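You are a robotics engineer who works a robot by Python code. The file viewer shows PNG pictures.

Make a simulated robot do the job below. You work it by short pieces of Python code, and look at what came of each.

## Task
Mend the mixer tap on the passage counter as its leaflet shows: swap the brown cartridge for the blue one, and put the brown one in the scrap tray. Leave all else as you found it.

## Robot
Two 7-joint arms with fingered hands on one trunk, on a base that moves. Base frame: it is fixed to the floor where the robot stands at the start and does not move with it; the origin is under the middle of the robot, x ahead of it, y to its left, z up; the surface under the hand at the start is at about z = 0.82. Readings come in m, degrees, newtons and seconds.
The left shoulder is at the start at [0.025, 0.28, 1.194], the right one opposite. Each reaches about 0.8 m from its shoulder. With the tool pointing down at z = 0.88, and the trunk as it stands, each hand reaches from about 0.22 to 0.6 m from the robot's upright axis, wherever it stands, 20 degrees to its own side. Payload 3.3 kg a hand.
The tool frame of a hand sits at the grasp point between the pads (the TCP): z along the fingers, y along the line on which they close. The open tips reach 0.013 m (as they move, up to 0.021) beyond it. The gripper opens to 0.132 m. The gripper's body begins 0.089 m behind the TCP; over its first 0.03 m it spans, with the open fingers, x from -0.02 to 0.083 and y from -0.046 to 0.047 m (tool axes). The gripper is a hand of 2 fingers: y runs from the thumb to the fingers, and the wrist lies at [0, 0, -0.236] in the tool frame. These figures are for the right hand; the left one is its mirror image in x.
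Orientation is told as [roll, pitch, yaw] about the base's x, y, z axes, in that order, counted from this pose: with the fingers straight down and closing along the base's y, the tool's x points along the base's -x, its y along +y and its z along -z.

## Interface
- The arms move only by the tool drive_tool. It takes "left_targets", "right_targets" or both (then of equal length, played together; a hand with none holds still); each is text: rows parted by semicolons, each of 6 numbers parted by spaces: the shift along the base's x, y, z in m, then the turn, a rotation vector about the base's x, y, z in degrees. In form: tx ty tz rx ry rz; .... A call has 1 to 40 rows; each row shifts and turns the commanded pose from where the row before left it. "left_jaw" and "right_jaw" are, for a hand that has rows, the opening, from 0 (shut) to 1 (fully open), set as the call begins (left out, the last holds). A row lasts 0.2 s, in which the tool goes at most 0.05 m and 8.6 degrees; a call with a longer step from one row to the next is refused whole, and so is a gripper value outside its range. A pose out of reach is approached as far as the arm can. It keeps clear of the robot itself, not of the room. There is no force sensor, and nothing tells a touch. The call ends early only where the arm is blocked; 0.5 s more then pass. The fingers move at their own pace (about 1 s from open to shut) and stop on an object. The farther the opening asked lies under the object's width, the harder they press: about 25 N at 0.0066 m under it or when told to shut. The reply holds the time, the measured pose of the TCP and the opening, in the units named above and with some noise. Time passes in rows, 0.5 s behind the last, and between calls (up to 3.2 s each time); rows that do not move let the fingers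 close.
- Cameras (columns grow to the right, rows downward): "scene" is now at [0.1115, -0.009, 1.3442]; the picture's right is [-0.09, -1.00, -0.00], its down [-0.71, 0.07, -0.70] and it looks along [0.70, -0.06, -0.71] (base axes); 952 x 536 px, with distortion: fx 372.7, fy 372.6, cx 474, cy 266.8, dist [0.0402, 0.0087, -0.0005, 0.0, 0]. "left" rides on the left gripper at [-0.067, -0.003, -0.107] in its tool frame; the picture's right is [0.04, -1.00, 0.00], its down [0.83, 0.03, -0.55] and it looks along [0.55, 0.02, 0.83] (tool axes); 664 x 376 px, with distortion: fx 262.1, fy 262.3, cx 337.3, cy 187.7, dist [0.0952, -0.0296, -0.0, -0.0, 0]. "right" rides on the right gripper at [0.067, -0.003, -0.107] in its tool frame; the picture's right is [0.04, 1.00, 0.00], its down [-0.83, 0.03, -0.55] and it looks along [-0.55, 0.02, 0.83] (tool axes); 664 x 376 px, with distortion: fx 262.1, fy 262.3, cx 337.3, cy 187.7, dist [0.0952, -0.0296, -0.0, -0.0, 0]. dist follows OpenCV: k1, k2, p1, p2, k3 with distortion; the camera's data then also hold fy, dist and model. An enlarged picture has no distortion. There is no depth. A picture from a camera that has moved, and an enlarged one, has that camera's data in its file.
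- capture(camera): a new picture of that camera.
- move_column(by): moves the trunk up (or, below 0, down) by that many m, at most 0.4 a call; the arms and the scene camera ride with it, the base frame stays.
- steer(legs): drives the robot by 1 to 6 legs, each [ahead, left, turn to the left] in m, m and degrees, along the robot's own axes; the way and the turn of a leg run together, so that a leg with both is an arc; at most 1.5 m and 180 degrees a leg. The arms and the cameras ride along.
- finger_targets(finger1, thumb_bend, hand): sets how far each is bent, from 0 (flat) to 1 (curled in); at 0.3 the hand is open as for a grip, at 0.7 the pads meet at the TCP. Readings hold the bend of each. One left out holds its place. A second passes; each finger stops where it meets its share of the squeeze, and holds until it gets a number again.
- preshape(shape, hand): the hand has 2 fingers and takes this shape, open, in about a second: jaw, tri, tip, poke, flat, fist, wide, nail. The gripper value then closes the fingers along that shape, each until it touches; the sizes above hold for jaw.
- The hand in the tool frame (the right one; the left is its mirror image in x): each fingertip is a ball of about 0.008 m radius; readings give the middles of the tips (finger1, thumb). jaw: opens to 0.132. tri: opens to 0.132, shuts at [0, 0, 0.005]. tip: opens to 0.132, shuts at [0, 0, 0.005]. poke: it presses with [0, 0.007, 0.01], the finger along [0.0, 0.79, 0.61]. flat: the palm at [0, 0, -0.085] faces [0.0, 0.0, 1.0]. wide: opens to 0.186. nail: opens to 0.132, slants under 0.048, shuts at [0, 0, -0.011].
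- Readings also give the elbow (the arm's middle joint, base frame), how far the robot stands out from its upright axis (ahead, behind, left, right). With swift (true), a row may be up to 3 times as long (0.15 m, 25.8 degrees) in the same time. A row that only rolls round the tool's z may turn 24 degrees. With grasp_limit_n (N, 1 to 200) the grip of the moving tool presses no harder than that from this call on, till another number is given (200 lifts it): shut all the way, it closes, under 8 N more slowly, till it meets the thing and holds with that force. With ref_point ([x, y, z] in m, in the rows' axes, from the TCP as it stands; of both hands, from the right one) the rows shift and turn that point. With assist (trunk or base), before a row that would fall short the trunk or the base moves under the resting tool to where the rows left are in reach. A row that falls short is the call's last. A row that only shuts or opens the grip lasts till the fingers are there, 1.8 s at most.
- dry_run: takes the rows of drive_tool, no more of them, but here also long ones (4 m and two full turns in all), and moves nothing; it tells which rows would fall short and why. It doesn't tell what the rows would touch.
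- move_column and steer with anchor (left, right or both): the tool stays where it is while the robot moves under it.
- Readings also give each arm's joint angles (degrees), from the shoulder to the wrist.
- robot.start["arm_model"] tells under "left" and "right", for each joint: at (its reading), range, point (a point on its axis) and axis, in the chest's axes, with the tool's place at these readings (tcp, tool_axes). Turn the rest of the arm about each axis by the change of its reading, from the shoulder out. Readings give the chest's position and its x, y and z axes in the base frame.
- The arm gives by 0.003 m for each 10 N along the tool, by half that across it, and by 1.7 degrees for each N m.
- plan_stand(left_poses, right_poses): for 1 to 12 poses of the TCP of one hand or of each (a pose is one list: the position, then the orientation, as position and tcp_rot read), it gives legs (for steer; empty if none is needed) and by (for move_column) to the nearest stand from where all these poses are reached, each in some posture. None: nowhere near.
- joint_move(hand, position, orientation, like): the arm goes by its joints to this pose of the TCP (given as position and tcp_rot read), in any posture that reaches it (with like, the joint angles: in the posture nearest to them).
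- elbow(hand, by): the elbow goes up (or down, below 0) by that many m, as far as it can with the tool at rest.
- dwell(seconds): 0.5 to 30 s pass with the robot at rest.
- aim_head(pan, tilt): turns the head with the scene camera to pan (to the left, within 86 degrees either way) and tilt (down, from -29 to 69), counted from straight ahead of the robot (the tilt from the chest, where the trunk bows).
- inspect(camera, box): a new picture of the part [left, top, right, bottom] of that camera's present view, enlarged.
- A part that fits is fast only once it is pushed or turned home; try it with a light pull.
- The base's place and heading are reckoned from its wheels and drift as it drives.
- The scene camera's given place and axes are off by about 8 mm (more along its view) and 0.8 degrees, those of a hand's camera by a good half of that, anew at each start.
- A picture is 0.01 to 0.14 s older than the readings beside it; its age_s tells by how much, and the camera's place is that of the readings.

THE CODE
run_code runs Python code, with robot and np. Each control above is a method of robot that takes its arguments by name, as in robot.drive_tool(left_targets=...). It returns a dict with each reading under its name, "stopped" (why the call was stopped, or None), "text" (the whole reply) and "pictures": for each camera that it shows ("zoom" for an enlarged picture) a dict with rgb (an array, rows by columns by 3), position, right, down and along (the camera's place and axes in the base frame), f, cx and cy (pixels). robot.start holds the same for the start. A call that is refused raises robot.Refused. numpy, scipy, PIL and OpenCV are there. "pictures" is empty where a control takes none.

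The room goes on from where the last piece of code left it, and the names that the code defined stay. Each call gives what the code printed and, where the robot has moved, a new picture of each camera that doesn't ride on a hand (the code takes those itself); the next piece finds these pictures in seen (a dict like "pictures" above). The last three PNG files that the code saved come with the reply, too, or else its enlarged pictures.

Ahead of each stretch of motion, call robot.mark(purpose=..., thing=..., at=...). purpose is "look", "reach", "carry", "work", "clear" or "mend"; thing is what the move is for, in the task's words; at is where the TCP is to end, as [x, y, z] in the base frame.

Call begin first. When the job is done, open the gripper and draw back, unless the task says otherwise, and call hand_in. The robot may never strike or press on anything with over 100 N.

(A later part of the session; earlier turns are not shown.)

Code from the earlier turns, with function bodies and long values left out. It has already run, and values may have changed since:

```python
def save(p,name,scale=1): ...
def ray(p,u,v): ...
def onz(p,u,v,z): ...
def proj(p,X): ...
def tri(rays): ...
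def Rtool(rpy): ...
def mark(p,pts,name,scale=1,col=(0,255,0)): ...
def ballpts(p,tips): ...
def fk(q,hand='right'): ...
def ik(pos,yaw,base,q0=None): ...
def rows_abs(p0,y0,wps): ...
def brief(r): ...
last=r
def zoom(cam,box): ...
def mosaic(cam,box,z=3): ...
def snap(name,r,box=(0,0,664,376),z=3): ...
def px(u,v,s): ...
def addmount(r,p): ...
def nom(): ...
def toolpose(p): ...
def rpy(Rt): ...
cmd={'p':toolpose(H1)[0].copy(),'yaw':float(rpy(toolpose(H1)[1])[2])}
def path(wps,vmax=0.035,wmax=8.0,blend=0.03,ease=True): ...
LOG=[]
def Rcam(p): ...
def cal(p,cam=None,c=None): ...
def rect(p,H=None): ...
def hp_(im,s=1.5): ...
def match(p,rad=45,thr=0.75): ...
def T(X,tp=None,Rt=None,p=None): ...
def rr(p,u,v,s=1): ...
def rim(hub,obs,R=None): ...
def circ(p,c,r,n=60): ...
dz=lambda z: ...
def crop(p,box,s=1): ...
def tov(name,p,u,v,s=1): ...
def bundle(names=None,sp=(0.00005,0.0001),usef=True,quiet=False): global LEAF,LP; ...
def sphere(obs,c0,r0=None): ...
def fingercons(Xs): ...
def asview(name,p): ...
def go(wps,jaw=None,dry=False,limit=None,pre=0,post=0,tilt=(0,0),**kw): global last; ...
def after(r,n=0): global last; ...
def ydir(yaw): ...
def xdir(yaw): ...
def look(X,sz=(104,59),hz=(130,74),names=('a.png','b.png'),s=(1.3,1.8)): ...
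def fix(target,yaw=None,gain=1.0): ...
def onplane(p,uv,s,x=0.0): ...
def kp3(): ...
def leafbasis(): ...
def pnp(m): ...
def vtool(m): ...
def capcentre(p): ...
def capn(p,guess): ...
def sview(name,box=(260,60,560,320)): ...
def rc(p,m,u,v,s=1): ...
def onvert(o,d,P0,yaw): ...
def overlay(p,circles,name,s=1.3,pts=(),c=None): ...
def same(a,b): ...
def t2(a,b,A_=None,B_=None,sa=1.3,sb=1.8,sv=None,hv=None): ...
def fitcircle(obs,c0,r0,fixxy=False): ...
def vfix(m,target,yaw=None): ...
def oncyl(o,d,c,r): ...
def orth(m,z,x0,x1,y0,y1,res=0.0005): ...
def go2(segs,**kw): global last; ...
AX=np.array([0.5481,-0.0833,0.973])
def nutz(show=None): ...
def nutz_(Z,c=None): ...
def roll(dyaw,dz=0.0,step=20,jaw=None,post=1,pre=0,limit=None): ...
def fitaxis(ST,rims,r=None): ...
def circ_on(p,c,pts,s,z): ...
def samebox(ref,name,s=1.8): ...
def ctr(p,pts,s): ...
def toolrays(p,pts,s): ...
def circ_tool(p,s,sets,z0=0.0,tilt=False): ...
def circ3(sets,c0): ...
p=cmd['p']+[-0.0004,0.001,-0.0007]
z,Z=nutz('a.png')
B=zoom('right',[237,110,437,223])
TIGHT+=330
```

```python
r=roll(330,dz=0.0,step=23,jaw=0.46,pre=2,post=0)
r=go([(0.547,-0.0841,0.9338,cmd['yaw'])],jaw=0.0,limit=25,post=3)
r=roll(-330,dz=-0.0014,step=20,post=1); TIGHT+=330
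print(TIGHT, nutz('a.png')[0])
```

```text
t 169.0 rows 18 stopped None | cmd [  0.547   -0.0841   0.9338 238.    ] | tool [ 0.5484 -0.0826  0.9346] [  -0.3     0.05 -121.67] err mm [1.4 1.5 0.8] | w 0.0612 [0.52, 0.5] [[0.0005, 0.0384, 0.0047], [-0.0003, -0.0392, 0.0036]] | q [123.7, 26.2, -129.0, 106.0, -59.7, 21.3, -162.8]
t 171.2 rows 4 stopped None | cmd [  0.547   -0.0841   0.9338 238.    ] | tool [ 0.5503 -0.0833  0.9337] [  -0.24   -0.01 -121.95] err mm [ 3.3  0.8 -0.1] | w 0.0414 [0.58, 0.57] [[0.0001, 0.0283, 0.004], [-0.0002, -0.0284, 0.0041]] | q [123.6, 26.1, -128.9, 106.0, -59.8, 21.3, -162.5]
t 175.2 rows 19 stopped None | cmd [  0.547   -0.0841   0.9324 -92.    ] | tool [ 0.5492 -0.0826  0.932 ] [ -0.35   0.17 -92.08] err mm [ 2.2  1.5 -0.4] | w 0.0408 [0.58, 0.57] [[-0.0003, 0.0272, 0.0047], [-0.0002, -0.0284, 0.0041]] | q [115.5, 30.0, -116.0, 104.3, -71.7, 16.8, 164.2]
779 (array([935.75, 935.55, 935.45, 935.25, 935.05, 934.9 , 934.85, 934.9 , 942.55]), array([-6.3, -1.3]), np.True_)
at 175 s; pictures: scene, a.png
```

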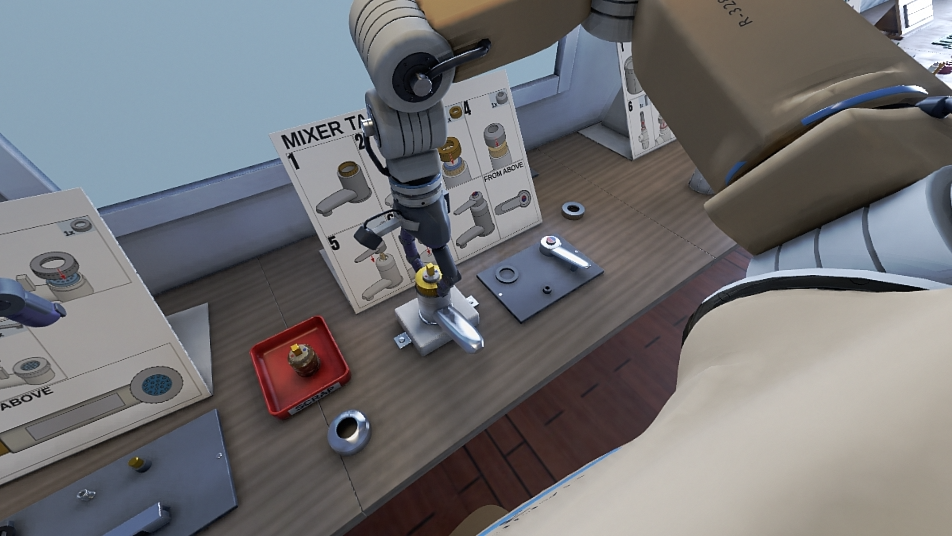

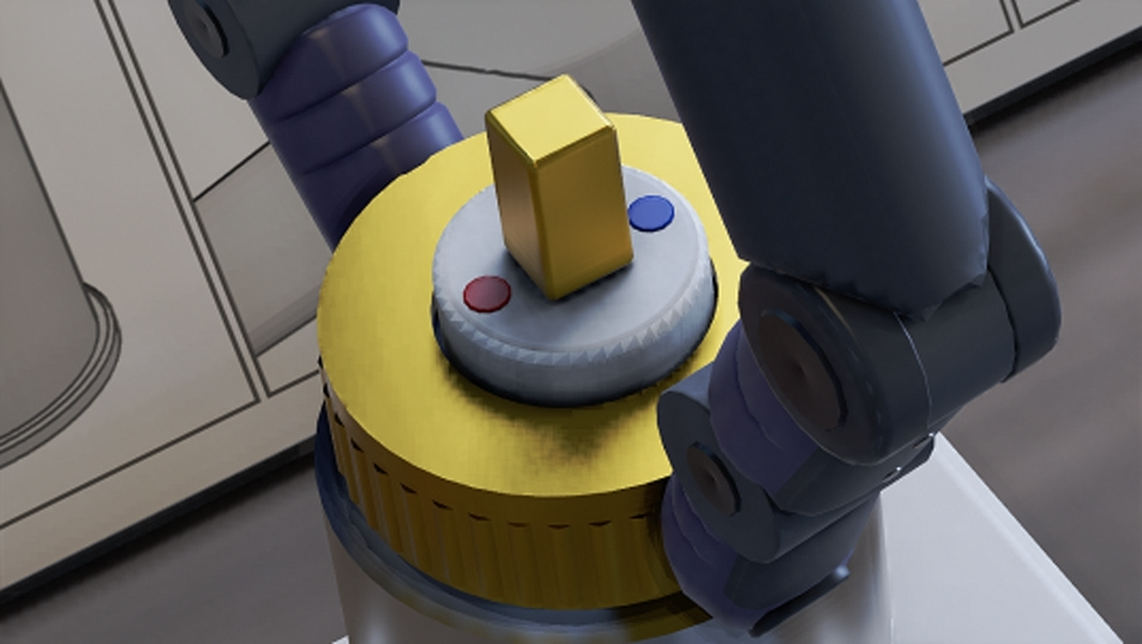

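```python
r=roll(334,dz=0.0,step=23,jaw=0.46,pre=2,post=0)
r=go([(0.547,-0.0841,0.9326,cmd['yaw'])],jaw=0.0,limit=25,post=3)
r=roll(-250,dz=-0.0010,step=20,post=1); TIGHT+=250
print(TIGHT, nutz('a.png')[0])
Hh=robot.capture(camera='right')['pictures']['right']; u,v=proj(cal(Hh,'right'),np.r_[AX[:2],0.93])
B=zoom('right',[u-75,v-42,u+75,v+42]); B['cam']='right'; save(B,'b.png',1.6); Bn0=B
```

```text
t 180.0 rows 18 stopped None | cmd [  0.547   -0.0841   0.9324 242.    ] | tool [ 0.5489 -0.0835  0.9327] [  -0.28    0.09 -117.48] err mm [1.9 0.6 0.3] | w 0.0606 [0.52, 0.51] [[0.0002, 0.0379, 0.0055], [-0.0001, -0.0391, 0.0037]] | q [123.2, 26.3, -128.8, 106.2, -59.7, 20.8, -166.9]
t 181.8 rows 4 stopped None | cmd [  0.547   -0.0841   0.9326 242.    ] | tool [ 0.5488 -0.0824  0.9325] [  -0.33    0.15 -117.86] err mm [ 1.8  1.7 -0.1] | w 0.0406 [0.58, 0.58] [[0.0001, 0.028, 0.0048], [0.0001, -0.0283, 0.0034]] | q [123.2, 26.3, -128.7, 106.2, -59.8, 20.8, -166.6]
t 185.0 rows 15 stopped None | cmd [ 0.547  -0.0841  0.9316 -8.    ] | tool [ 0.549  -0.0848  0.9323] [-0.33  0.47 -7.92] err mm [ 2.  -0.7  0.7] | w 0.0398 [0.58, 0.58] [[0.0001, 0.028, 0.0048], [0.0001, -0.0283, 0.0034]] | q [115.9, 29.3, -116.9, 104.0, -71.4, 17.2, 80.1]
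1029 (array([934.5 , 934.4 , 934.25, 934.05, 933.95, 933.85, 933.8 , 933.65, 933.55]), array([-7. ,  0.6]), np.True_)
at 185 s; pictures: scene, a.png, b.png
```

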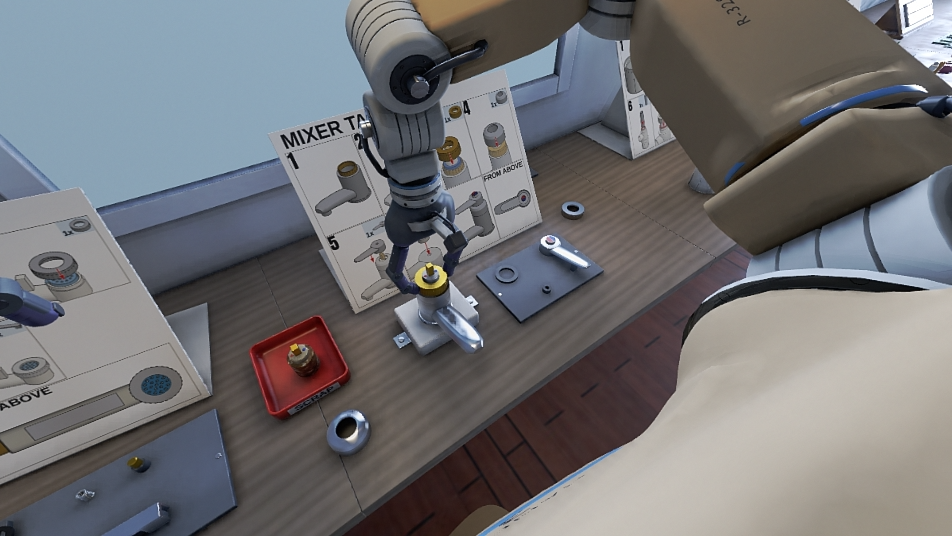

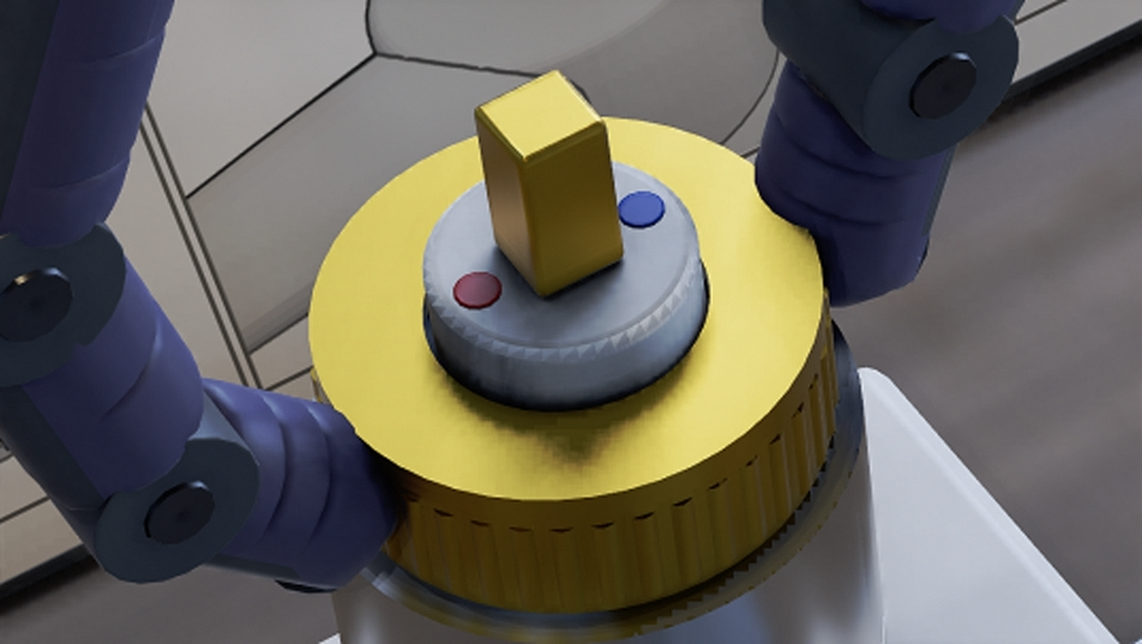

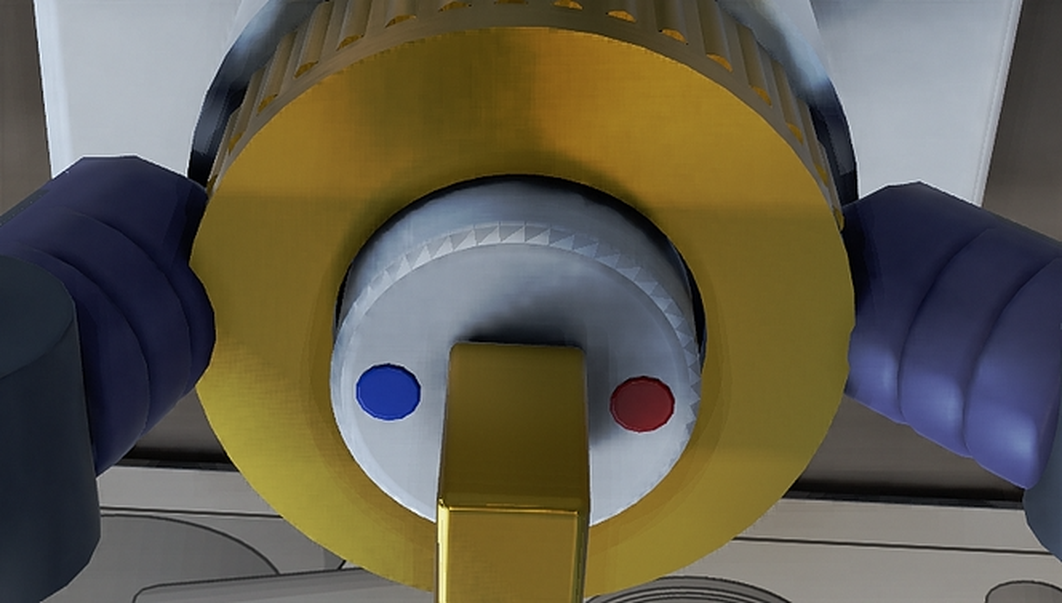

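```python
BOXN=[u-75,v-55,u+75,v+29]
B0=zoom('right',BOXN); B0['cam']='right'
r=roll(-56,dz=-0.0002,step=9,post=2); TIGHT+=56
print(TIGHT, r['right_tcp_rot'], nutz('a.png')[0])
B1=zoom('right',BOXN); B1['cam']='right'
from PIL import Image
Image.fromarray(np.vstack([B0['rgb'],B1['rgb']])).resize((int(B0['rgb'].shape[1]*1.5),int(B0['rgb'].shape[0]*3)),Image.LANCZOS).save('b.png')
```

```text
t 187.1 rows 10 stopped None | cmd [  0.547   -0.0841   0.9314 -64.    ] | tool [ 0.5477 -0.0828  0.932 ] [ -0.59   0.42 -63.73] err mm [0.7 1.3 0.6] | w 0.0401 [0.58, 0.58] [[0.0001, 0.028, 0.0048], [0.0001, -0.0283, 0.0034]] | q [116.4, 29.5, -117.7, 104.2, -70.4, 17.7, 136.0]
1085 [-0.5, 0.4, -63.6] (array([934.25, 934.05, 933.9 , 933.9 , 933.6 , 933.5 , 933.3 , 933.3 , 933.  ]), array([-8.5, -0.7]), np.True_)
at 187 s; pictures: scene, a.png, b.png
```

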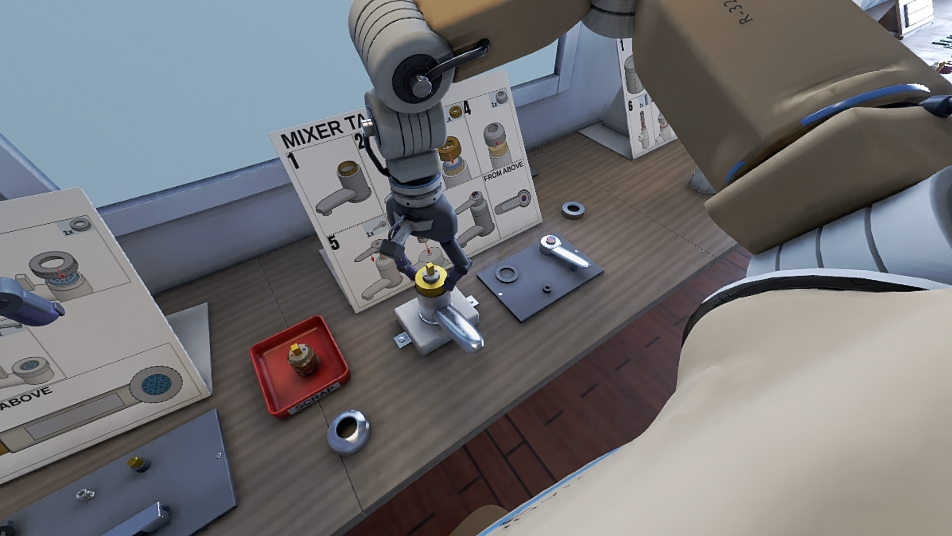

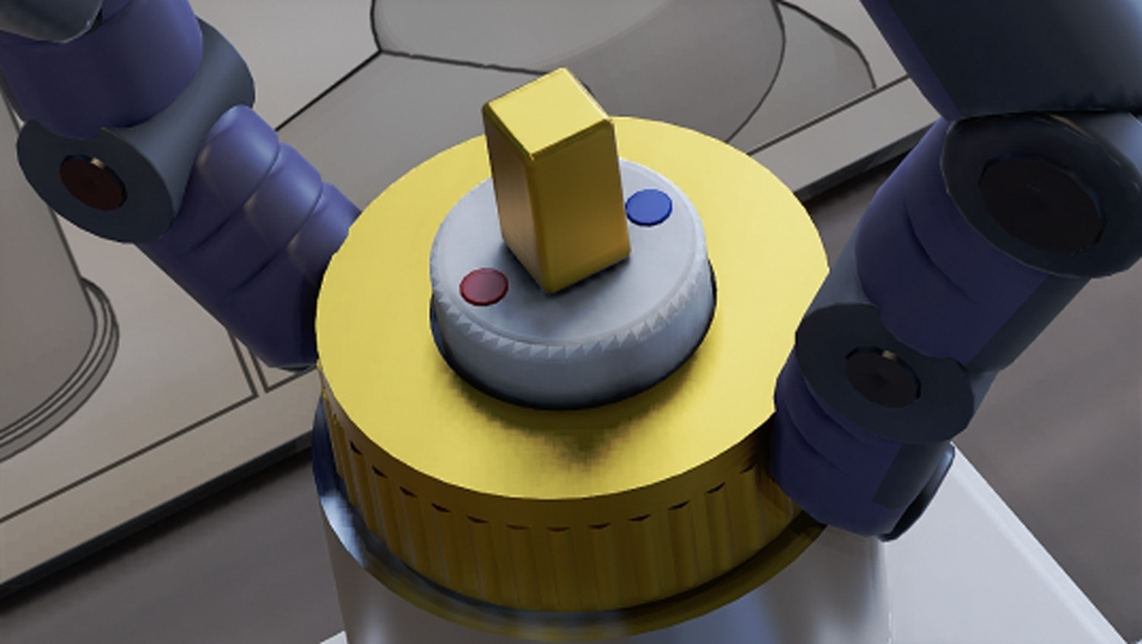

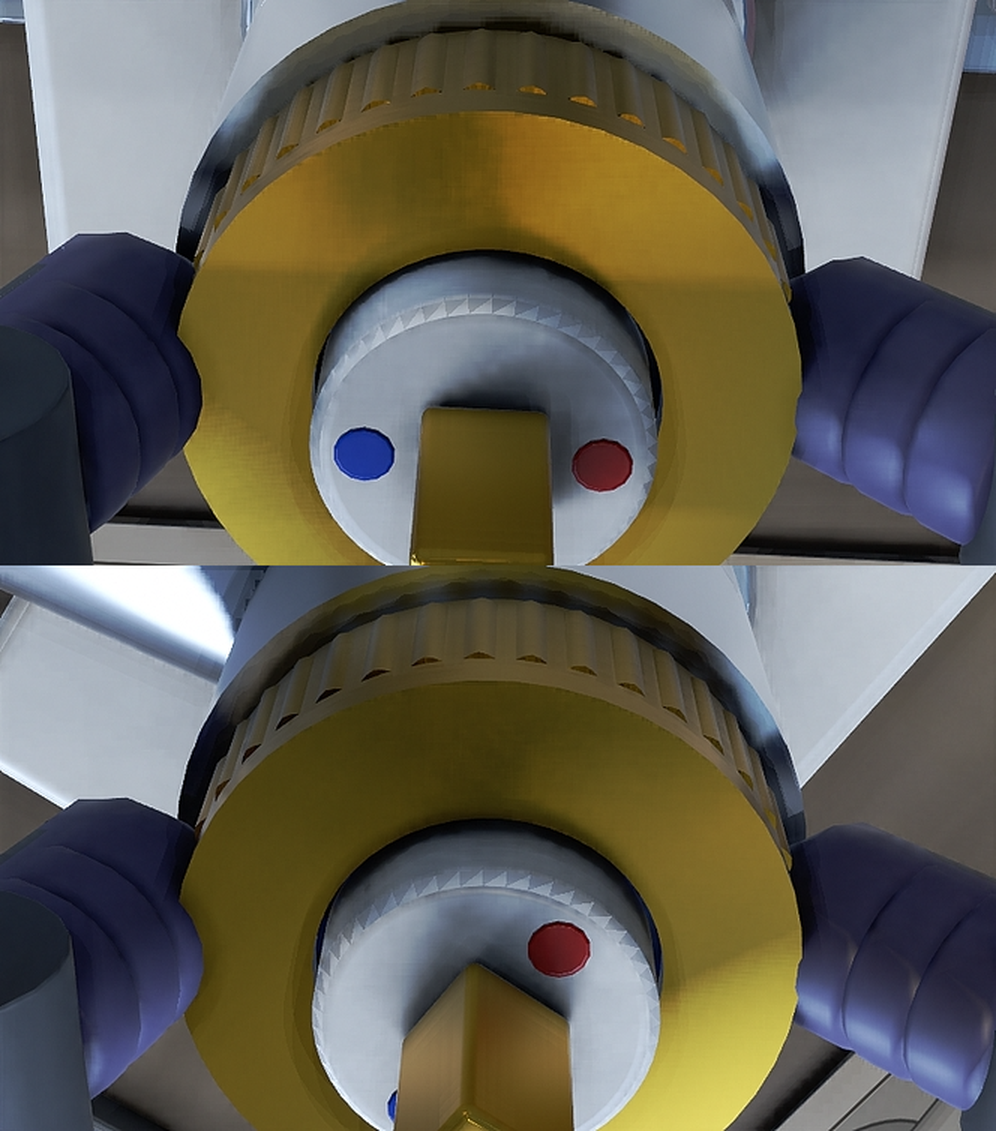

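```python
r=roll(-30,dz=-0.0001,step=7,post=2); TIGHT+=30
print(TIGHT, r['right_tcp_rot'], nutz('a.png')[0])
B2=zoom('right',BOXN); B2['cam']='right'
Image.fromarray(np.vstack([B1['rgb'],B2['rgb']])).resize((int(B0['rgb'].shape[1]*1.5),int(B0['rgb'].shape[0]*3)),Image.LANCZOS).save('b.png')
```

```text
t 188.8 rows 8 stopped None | cmd [  0.547   -0.0841   0.9313 -94.    ] | tool [ 0.5481 -0.0819  0.9311] [ -0.4    0.21 -93.18] err mm [ 1.1  2.2 -0.2] | w 0.0404 [0.58, 0.58] [[0.0001, 0.028, 0.0048], [0.0001, -0.0283, 0.0034]] | q [115.0, 30.2, -114.9, 104.0, -72.8, 16.9, 164.9]
1115 [-0.5, 0.2, -93.3] (array([933.9 , 933.7 , 933.6 , 933.7 , 933.45, 933.3 , 933.3 , 944.  , 944.95]), array([-4.8, -1. ]), np.True_)
at 189 s; pictures: scene, a.png, b.png
```

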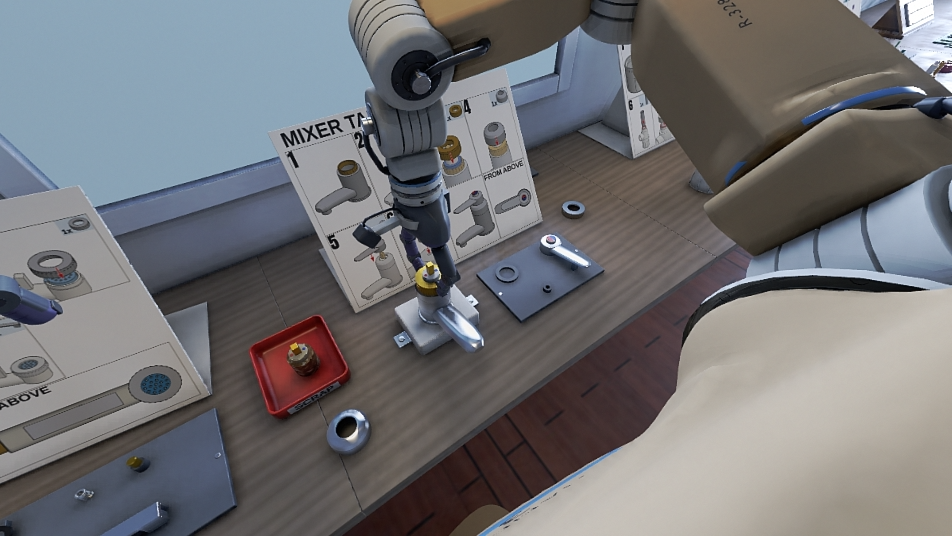

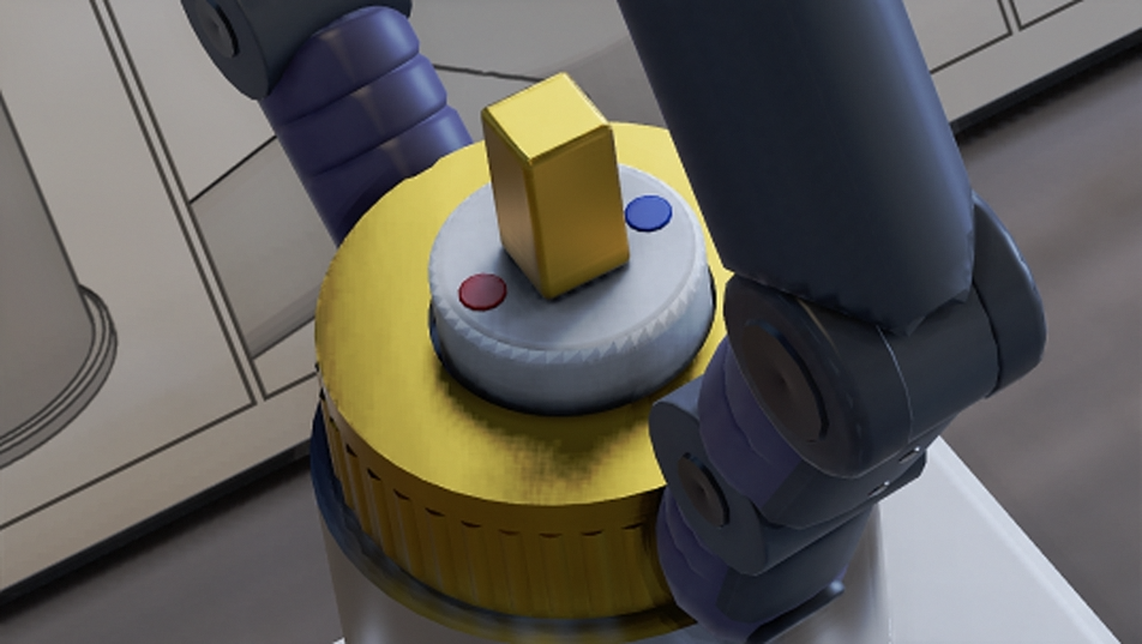

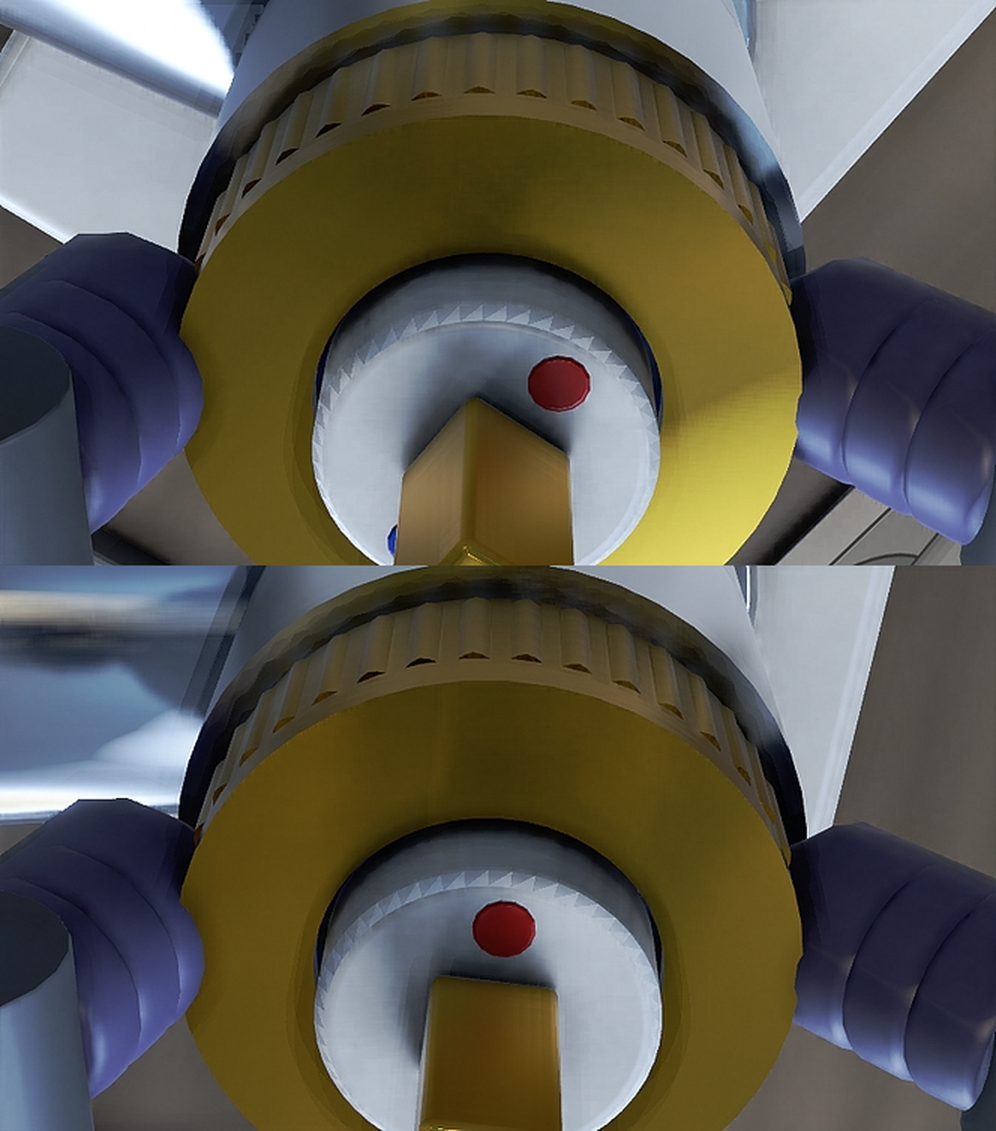

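```python
r=roll(101,dz=0.0,step=23,jaw=0.46,pre=2,post=0)
r=go([(0.547,-0.0841,0.9315,cmd['yaw'])],jaw=0.0,limit=25,post=3)
print(r['right_tcp_rot']); n0,Z0=nutz()
B3=zoom('right',BOXN); B3['cam']='right'
r=roll(-15,dz=0.0,step=4,post=2); TIGHT+=15
n1,Z1=nutz(); print(TIGHT, r['right_tcp_rot'], n0, n1)
B4=zoom('right',BOXN); B4['cam']='right'
def stack(a,b,name,s=1.5):
    im=np.vstack([a['rgb'],b['rgb']]); Image.fromarray(im).resize((int(im.shape[1]*s),int(im.shape[0]*s)),Image.LANCZOS).save(name)
stack(B3,B4,'b.png'); stack(Z0,Z1,'a.png',1.1)
```

```text
t 191.5 rows 8 stopped None | cmd [ 0.547  -0.0841  0.9313  7.    ] | tool [ 0.549  -0.0814  0.9319] [0.02 0.3  7.56] err mm [2.  2.7 0.6] | w 0.0603 [0.52, 0.52] [[0.0001, 0.0371, 0.0057], [0.0012, -0.0388, 0.0052]] | q [121.3, 26.9, -126.1, 105.5, -62.4, 19.9, 67.3]
t 193.5 rows 4 stopped None | cmd [ 0.547  -0.0841  0.9315  7.    ] | tool [ 0.5486 -0.0813  0.9309] [0.05 0.3  7.35] err mm [ 1.6  2.8 -0.6] | w 0.0404 [0.59, 0.57] [[0.0006, 0.026, 0.0049], [0.0, -0.0297, 0.0033]] | q [121.3, 26.9, -126.0, 105.5, -62.5, 19.9, 67.6]
[0.1, 0.2, 7.2]
t 195.0 rows 7 stopped None | cmd [ 0.547  -0.0841  0.9315 -8.    ] | tool [ 0.5491 -0.0824  0.9327] [-0.17  0.33 -7.44] err mm [2.1 1.7 1.2] | w 0.0401 [0.59, 0.57] [[0.0006, 0.026, 0.0049], [0.0003, -0.0286, 0.0041]] | q [120.0, 27.6, -123.7, 105.3, -64.8, 19.2, 81.7]
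1130 [-0.1, 0.3, -7.4] (array([933.45, 933.35, 933.3 , 933.25, 933.2 , 933.25, 933.05, 933.05, 932.95]), array([-3.6, -3.4]), np.True_) (array([934.1 , 933.75, 933.7 , 933.55, 933.5 , 933.35, 933.35, 933.15, 933.1 ]), array([-4.8, -1.4]), np.True_)
at 195 s; pictures: scene, b.png, a.png
```

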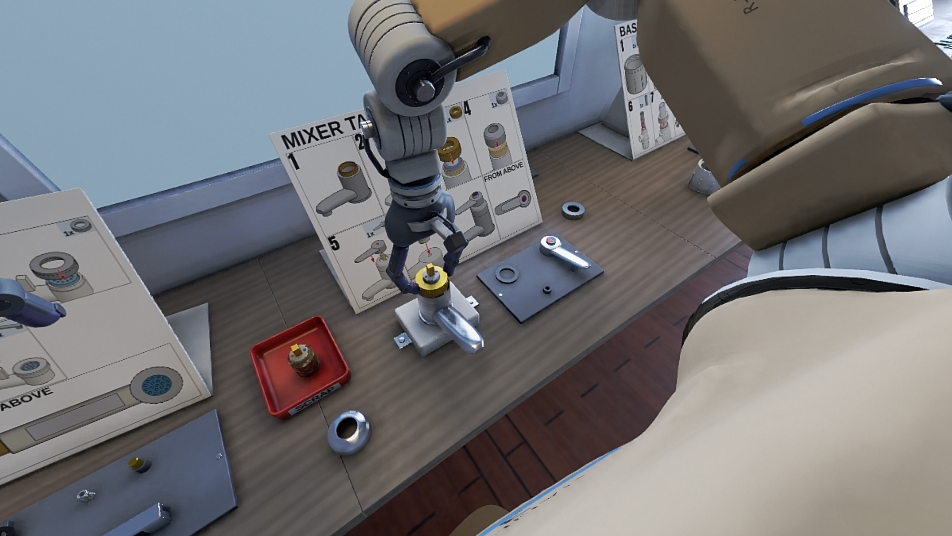

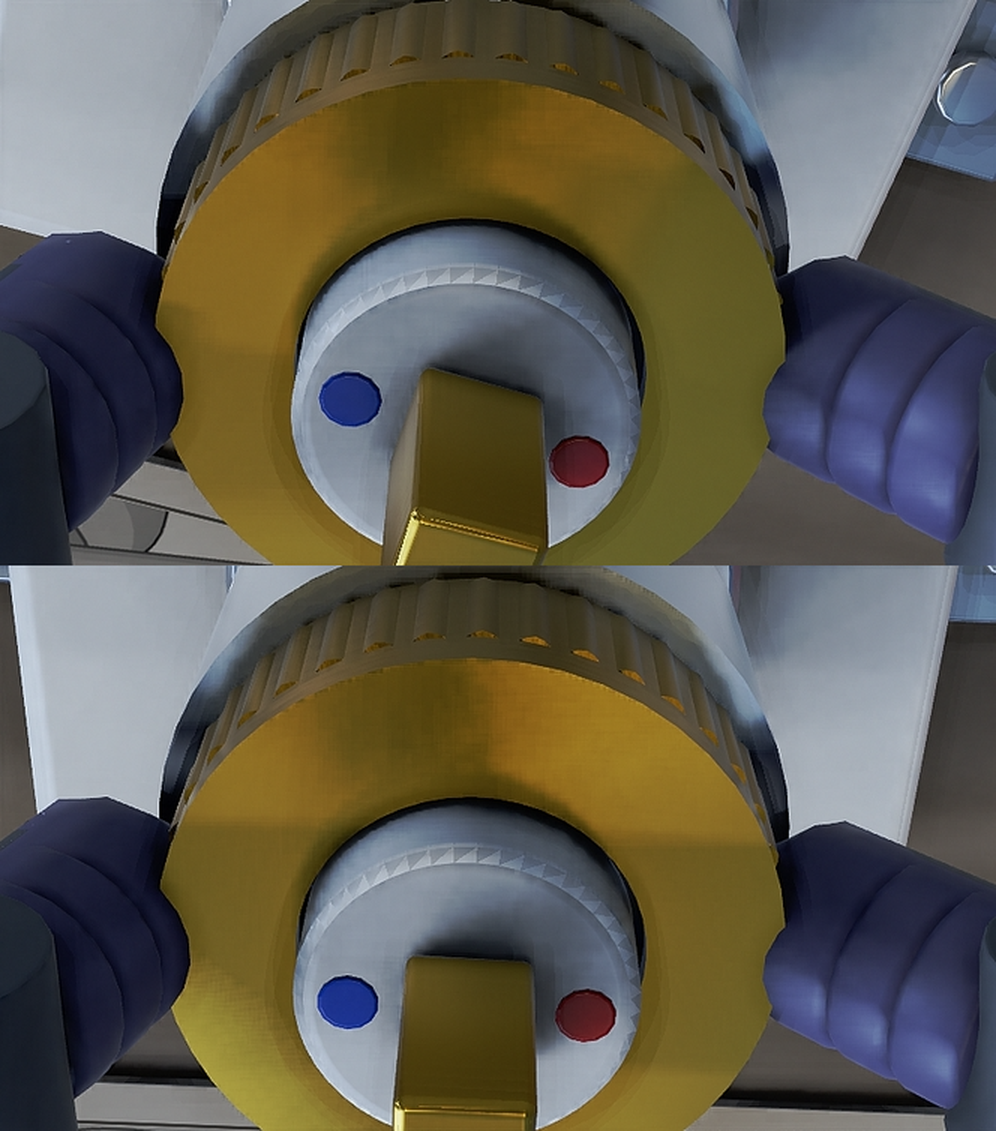

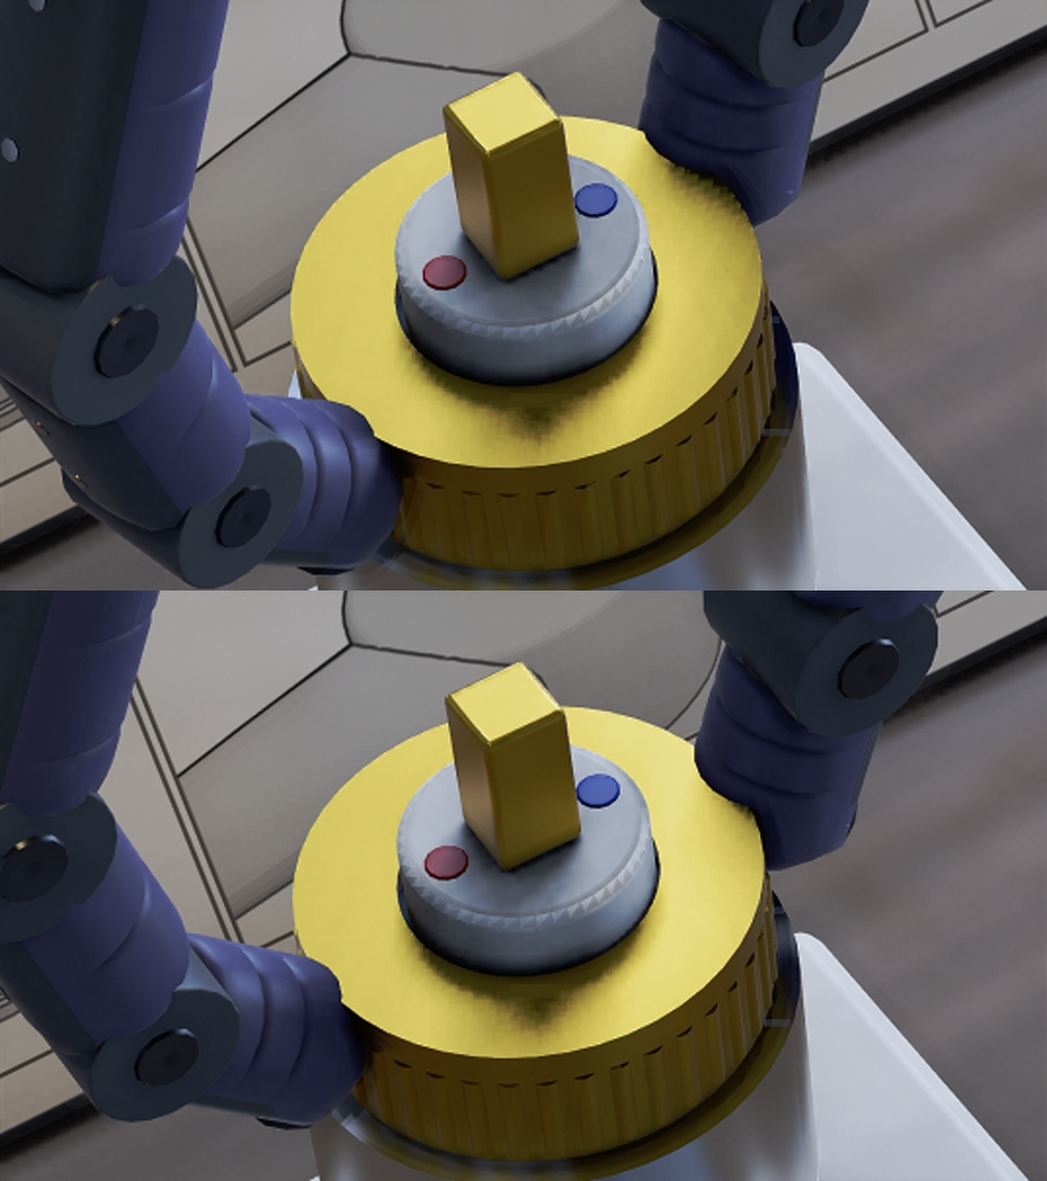

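```python
robot.mark(purpose='reach', thing='dome', at=[0.4826,0.114,0.840])
segs=[([(0.547,-0.0841,0.995,-7.6),(0.50,0.07,0.965,-7.6),(0.481,0.114,0.90,-7.6),(0.481,0.114,0.862,-7.6)],dict(vmax=0.035,blend=0.03)),
      ([(0.481,0.114,0.8397,-7.6)],dict(vmax=0.012))]
print(go2(segs,pre=2,post=1,dry=True))
r=go2(segs,jaw=0.53,pre=2,post=1)
A,B=look(np.array([0.4826,0.1141,0.84]),hz=(190,108),s=(1.2,1.6))
```

```text
every row is in reach
right fingertips at the last pose, as now bent (base frame): [[0.486, 0.141, 0.835], [0.479, 0.087, 0.836]]
t 200.0 rows 17 stopped None | cmd [ 0.481   0.114   0.8397 -7.6   ] | tool [0.483  0.1161 0.8398] [-0.02  0.24 -7.37] err mm [2.  2.1 0.1] | w 0.0706 [0.49, 0.48] [[-0.0006, 0.0434, 0.0043], [0.0, -0.0436, 0.0054]] | q [104.1, -6.2, -118.4, 96.5, -59.2, 9.3, 109.2]
at 200 s; pictures: scene, a.png, b.png
```

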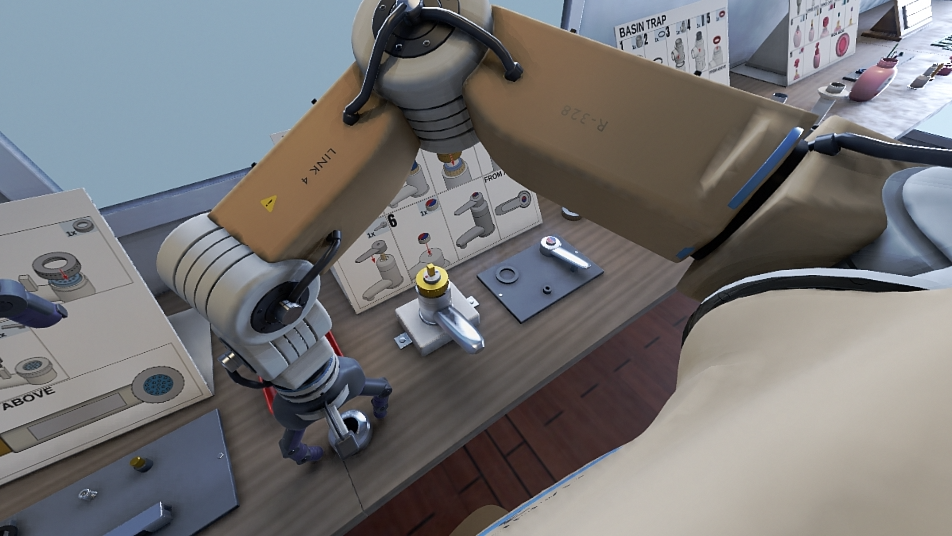

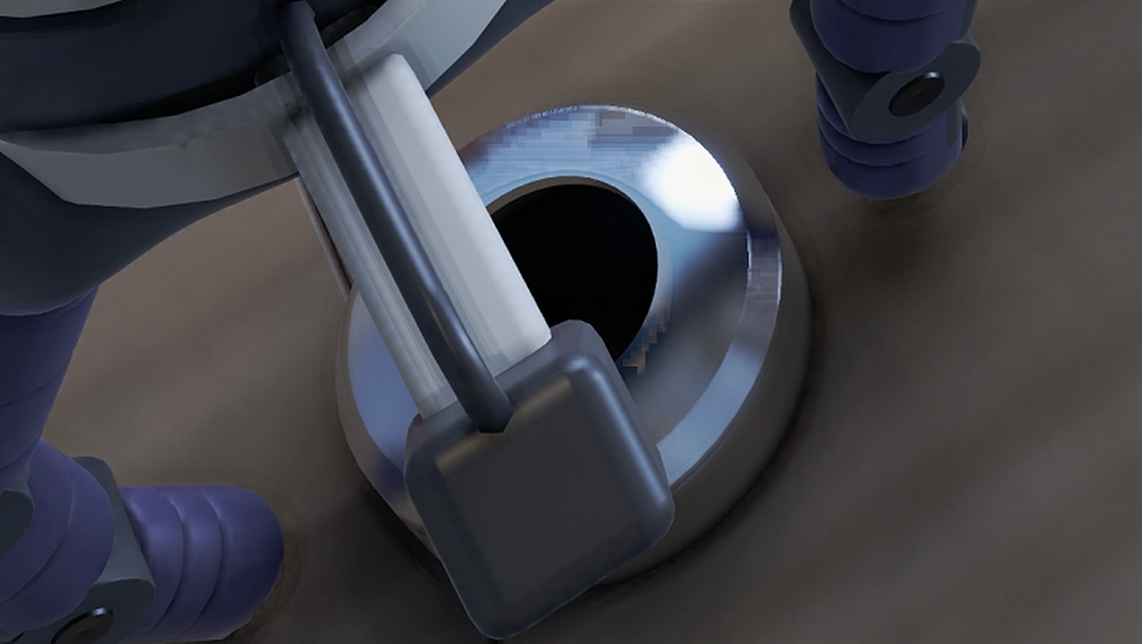

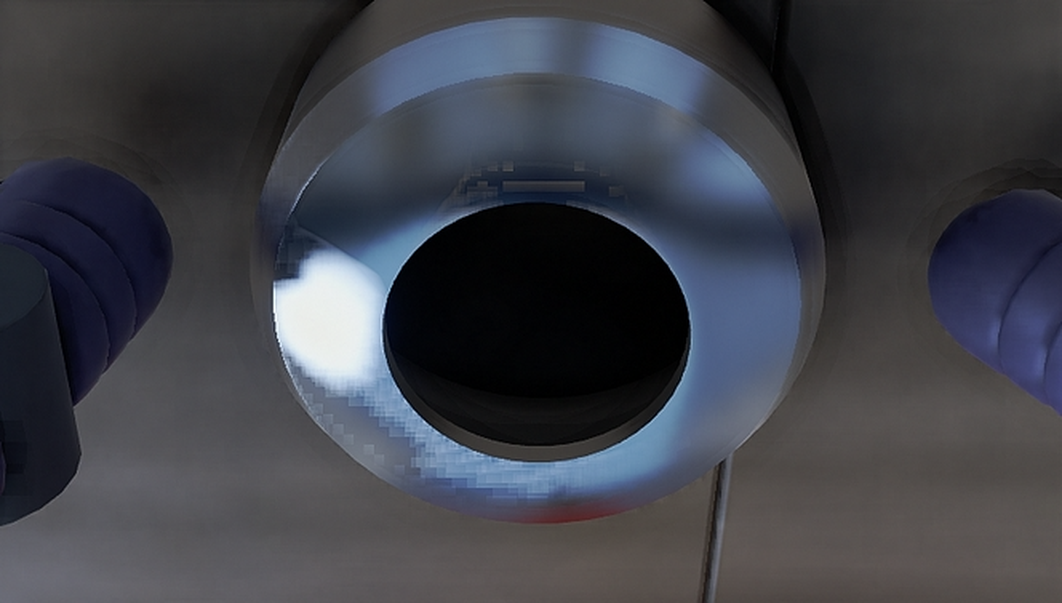

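```python
hole=[(540,202),(460,216),(400,272),(384,330),(410,400),(480,450),(545,462),(620,443),(675,385),(691,325),(670,262),(610,214)]
cone=[(530,72),(420,95),(330,160),(640,95),(740,165),(795,250),(801,310)]
cyl=[(530,16),(420,35),(340,80),(640,35),(740,98)]
print(circ_tool(B,1.6,[(hole,0.0134,0),(cone,0.0233,0.0033),(cyl,0.0259,0.008)],z0=-0.009))
print(circ_tool(B,1.6,[(hole,0.0134,0),(cone,0.0233,0.0033),(cyl,0.0259,0.008)],z0=-0.009,tilt=True))
```

```text
(array([-0.0011, -0.0012, -0.0047]), np.float64(0.58))
(array([-0.0011, -0.0012, -0.0046, -0.0013,  0.0157]), np.float64(0.54))
at 200 s; pictures: none, as the robot has not moved
```

```python
r=go([(0.4818,0.1128,0.8360,-7.6)],jaw=0.0,limit=25,post=3)
A,B=look(np.array([0.4826,0.1141,0.84]),hz=(190,108),s=(1.2,1.6))
```

```text
t 201.3 rows 4 stopped None | cmd [ 0.4818  0.1128  0.836  -7.6   ] | tool [0.485  0.1139 0.8371] [-0.04  0.3  -7.27] err mm [3.2 1.1 1.1] | w 0.0471 [0.55, 0.56] [[-0.0005, 0.0319, 0.0053], [0.0002, -0.031, 0.0047]] | q [103.6, -5.8, -118.8, 96.6, -58.9, 8.8, 108.9]
at 201 s; pictures: scene, a.png, b.png
```

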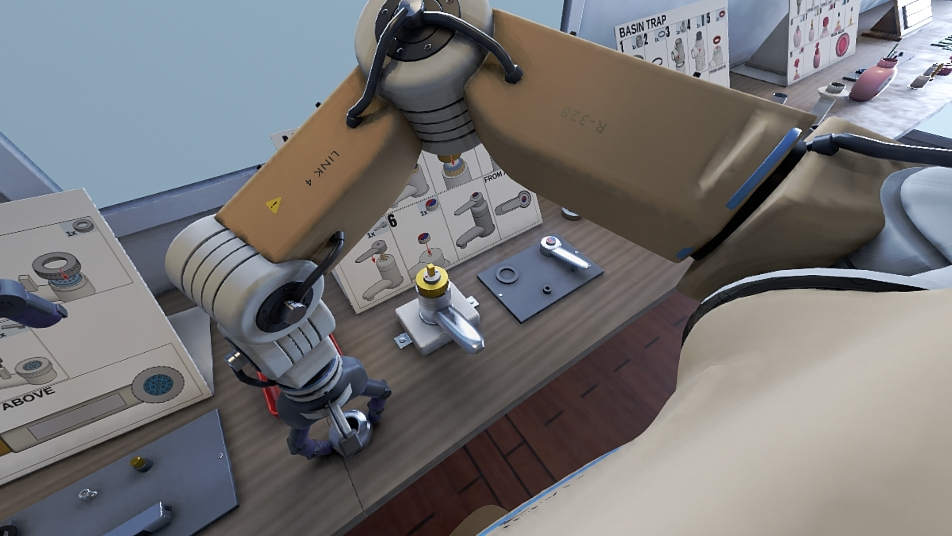

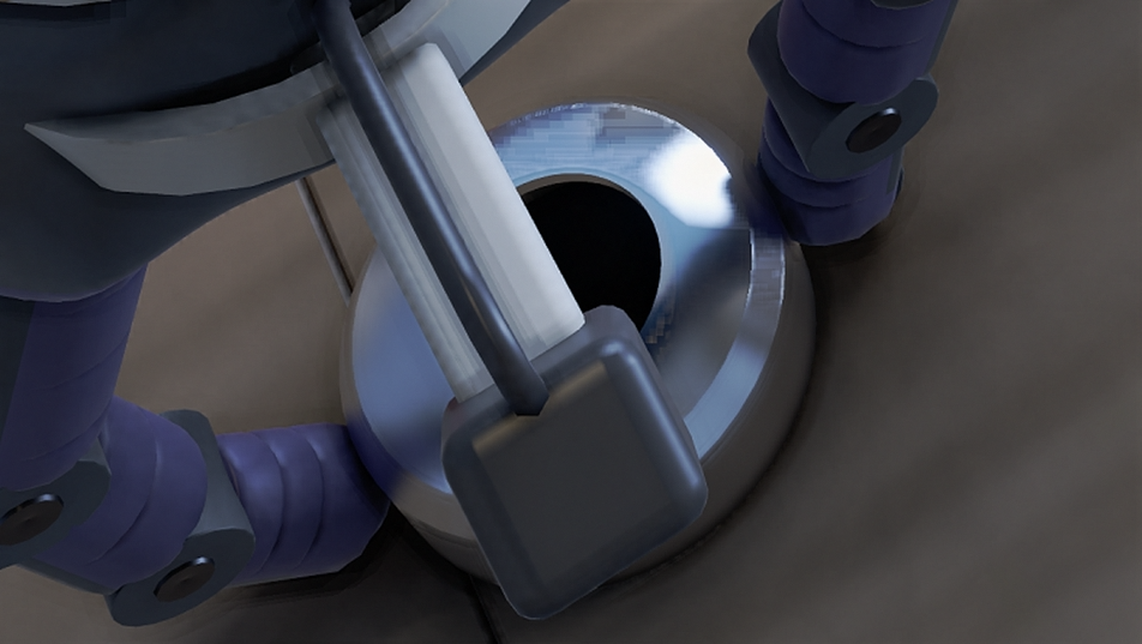

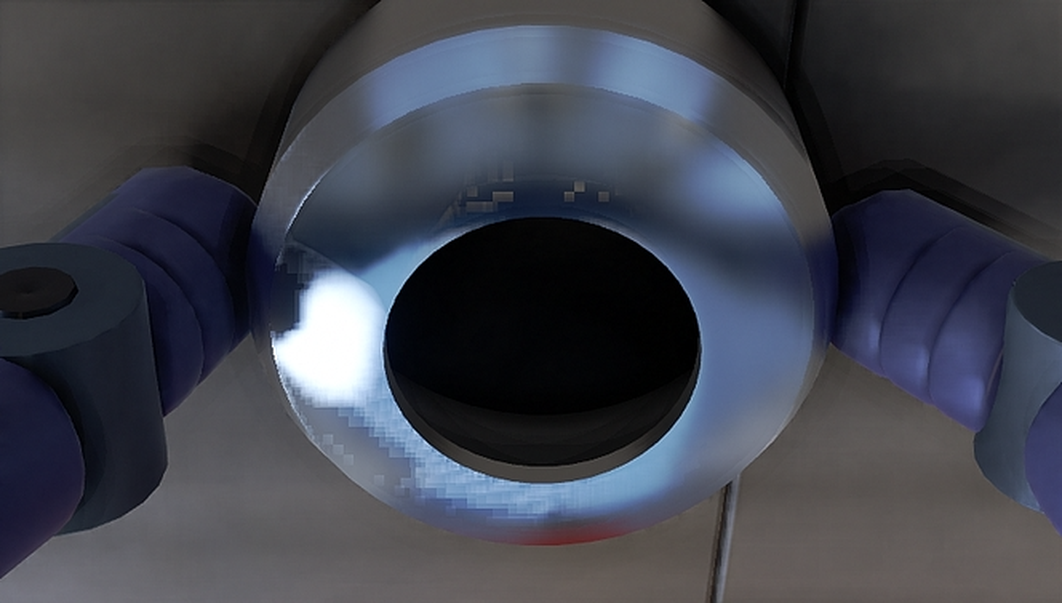

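```python
robot.mark(purpose='carry', thing='dome', at=[0.548,-0.083,0.934])
segs=[([(0.4818,0.1128,0.90,-7.6),(0.505,0.04,1.0,-7.6),(0.5468,-0.0848,1.005,-7.6),(0.5468,-0.0848,0.975,-7.6)],dict(vmax=0.033,blend=0.025)),
      ([(0.5468,-0.0848,0.957,-7.6)],dict(vmax=0.010))]
r=go2(segs,post=2)
m=snap('h26',last); print(pnp(m)); tp,Rt=vtool(m); print(tp,rpy(Rt))
A,B=look(np.r_[AX[:2],0.95],hz=(190,108),s=(1.2,1.6))
```

```text
t 205.6 rows 17 stopped None | cmd [ 0.5468 -0.0848  0.957  -7.6   ] | tool [ 0.5501 -0.0838  0.9564] [ 0.03  0.31 -7.28] err mm [ 3.3  1.  -0.6] | w 0.0467 [0.56, 0.56] [[-0.0005, 0.0319, 0.0053], [-0.0009, -0.0298, 0.0033]] | q [123.5, 28.1, -122.9, 105.2, -66.8, 22.8, 80.8]
matches 59 rms px 0.19
pnp right n 59 rms 0.21400000000000002 d mm [-0.37  0.34 -1.68] deg [-0.024 -0.064  0.056]
[ 0.001   0.0022 -0.0066 -0.0027  0.0053  0.0066]
[ 0.5494 -0.0842  0.958 ] [ 0.0132  0.2813 -7.3618]
at 206 s; pictures: scene, a.png, b.png
```

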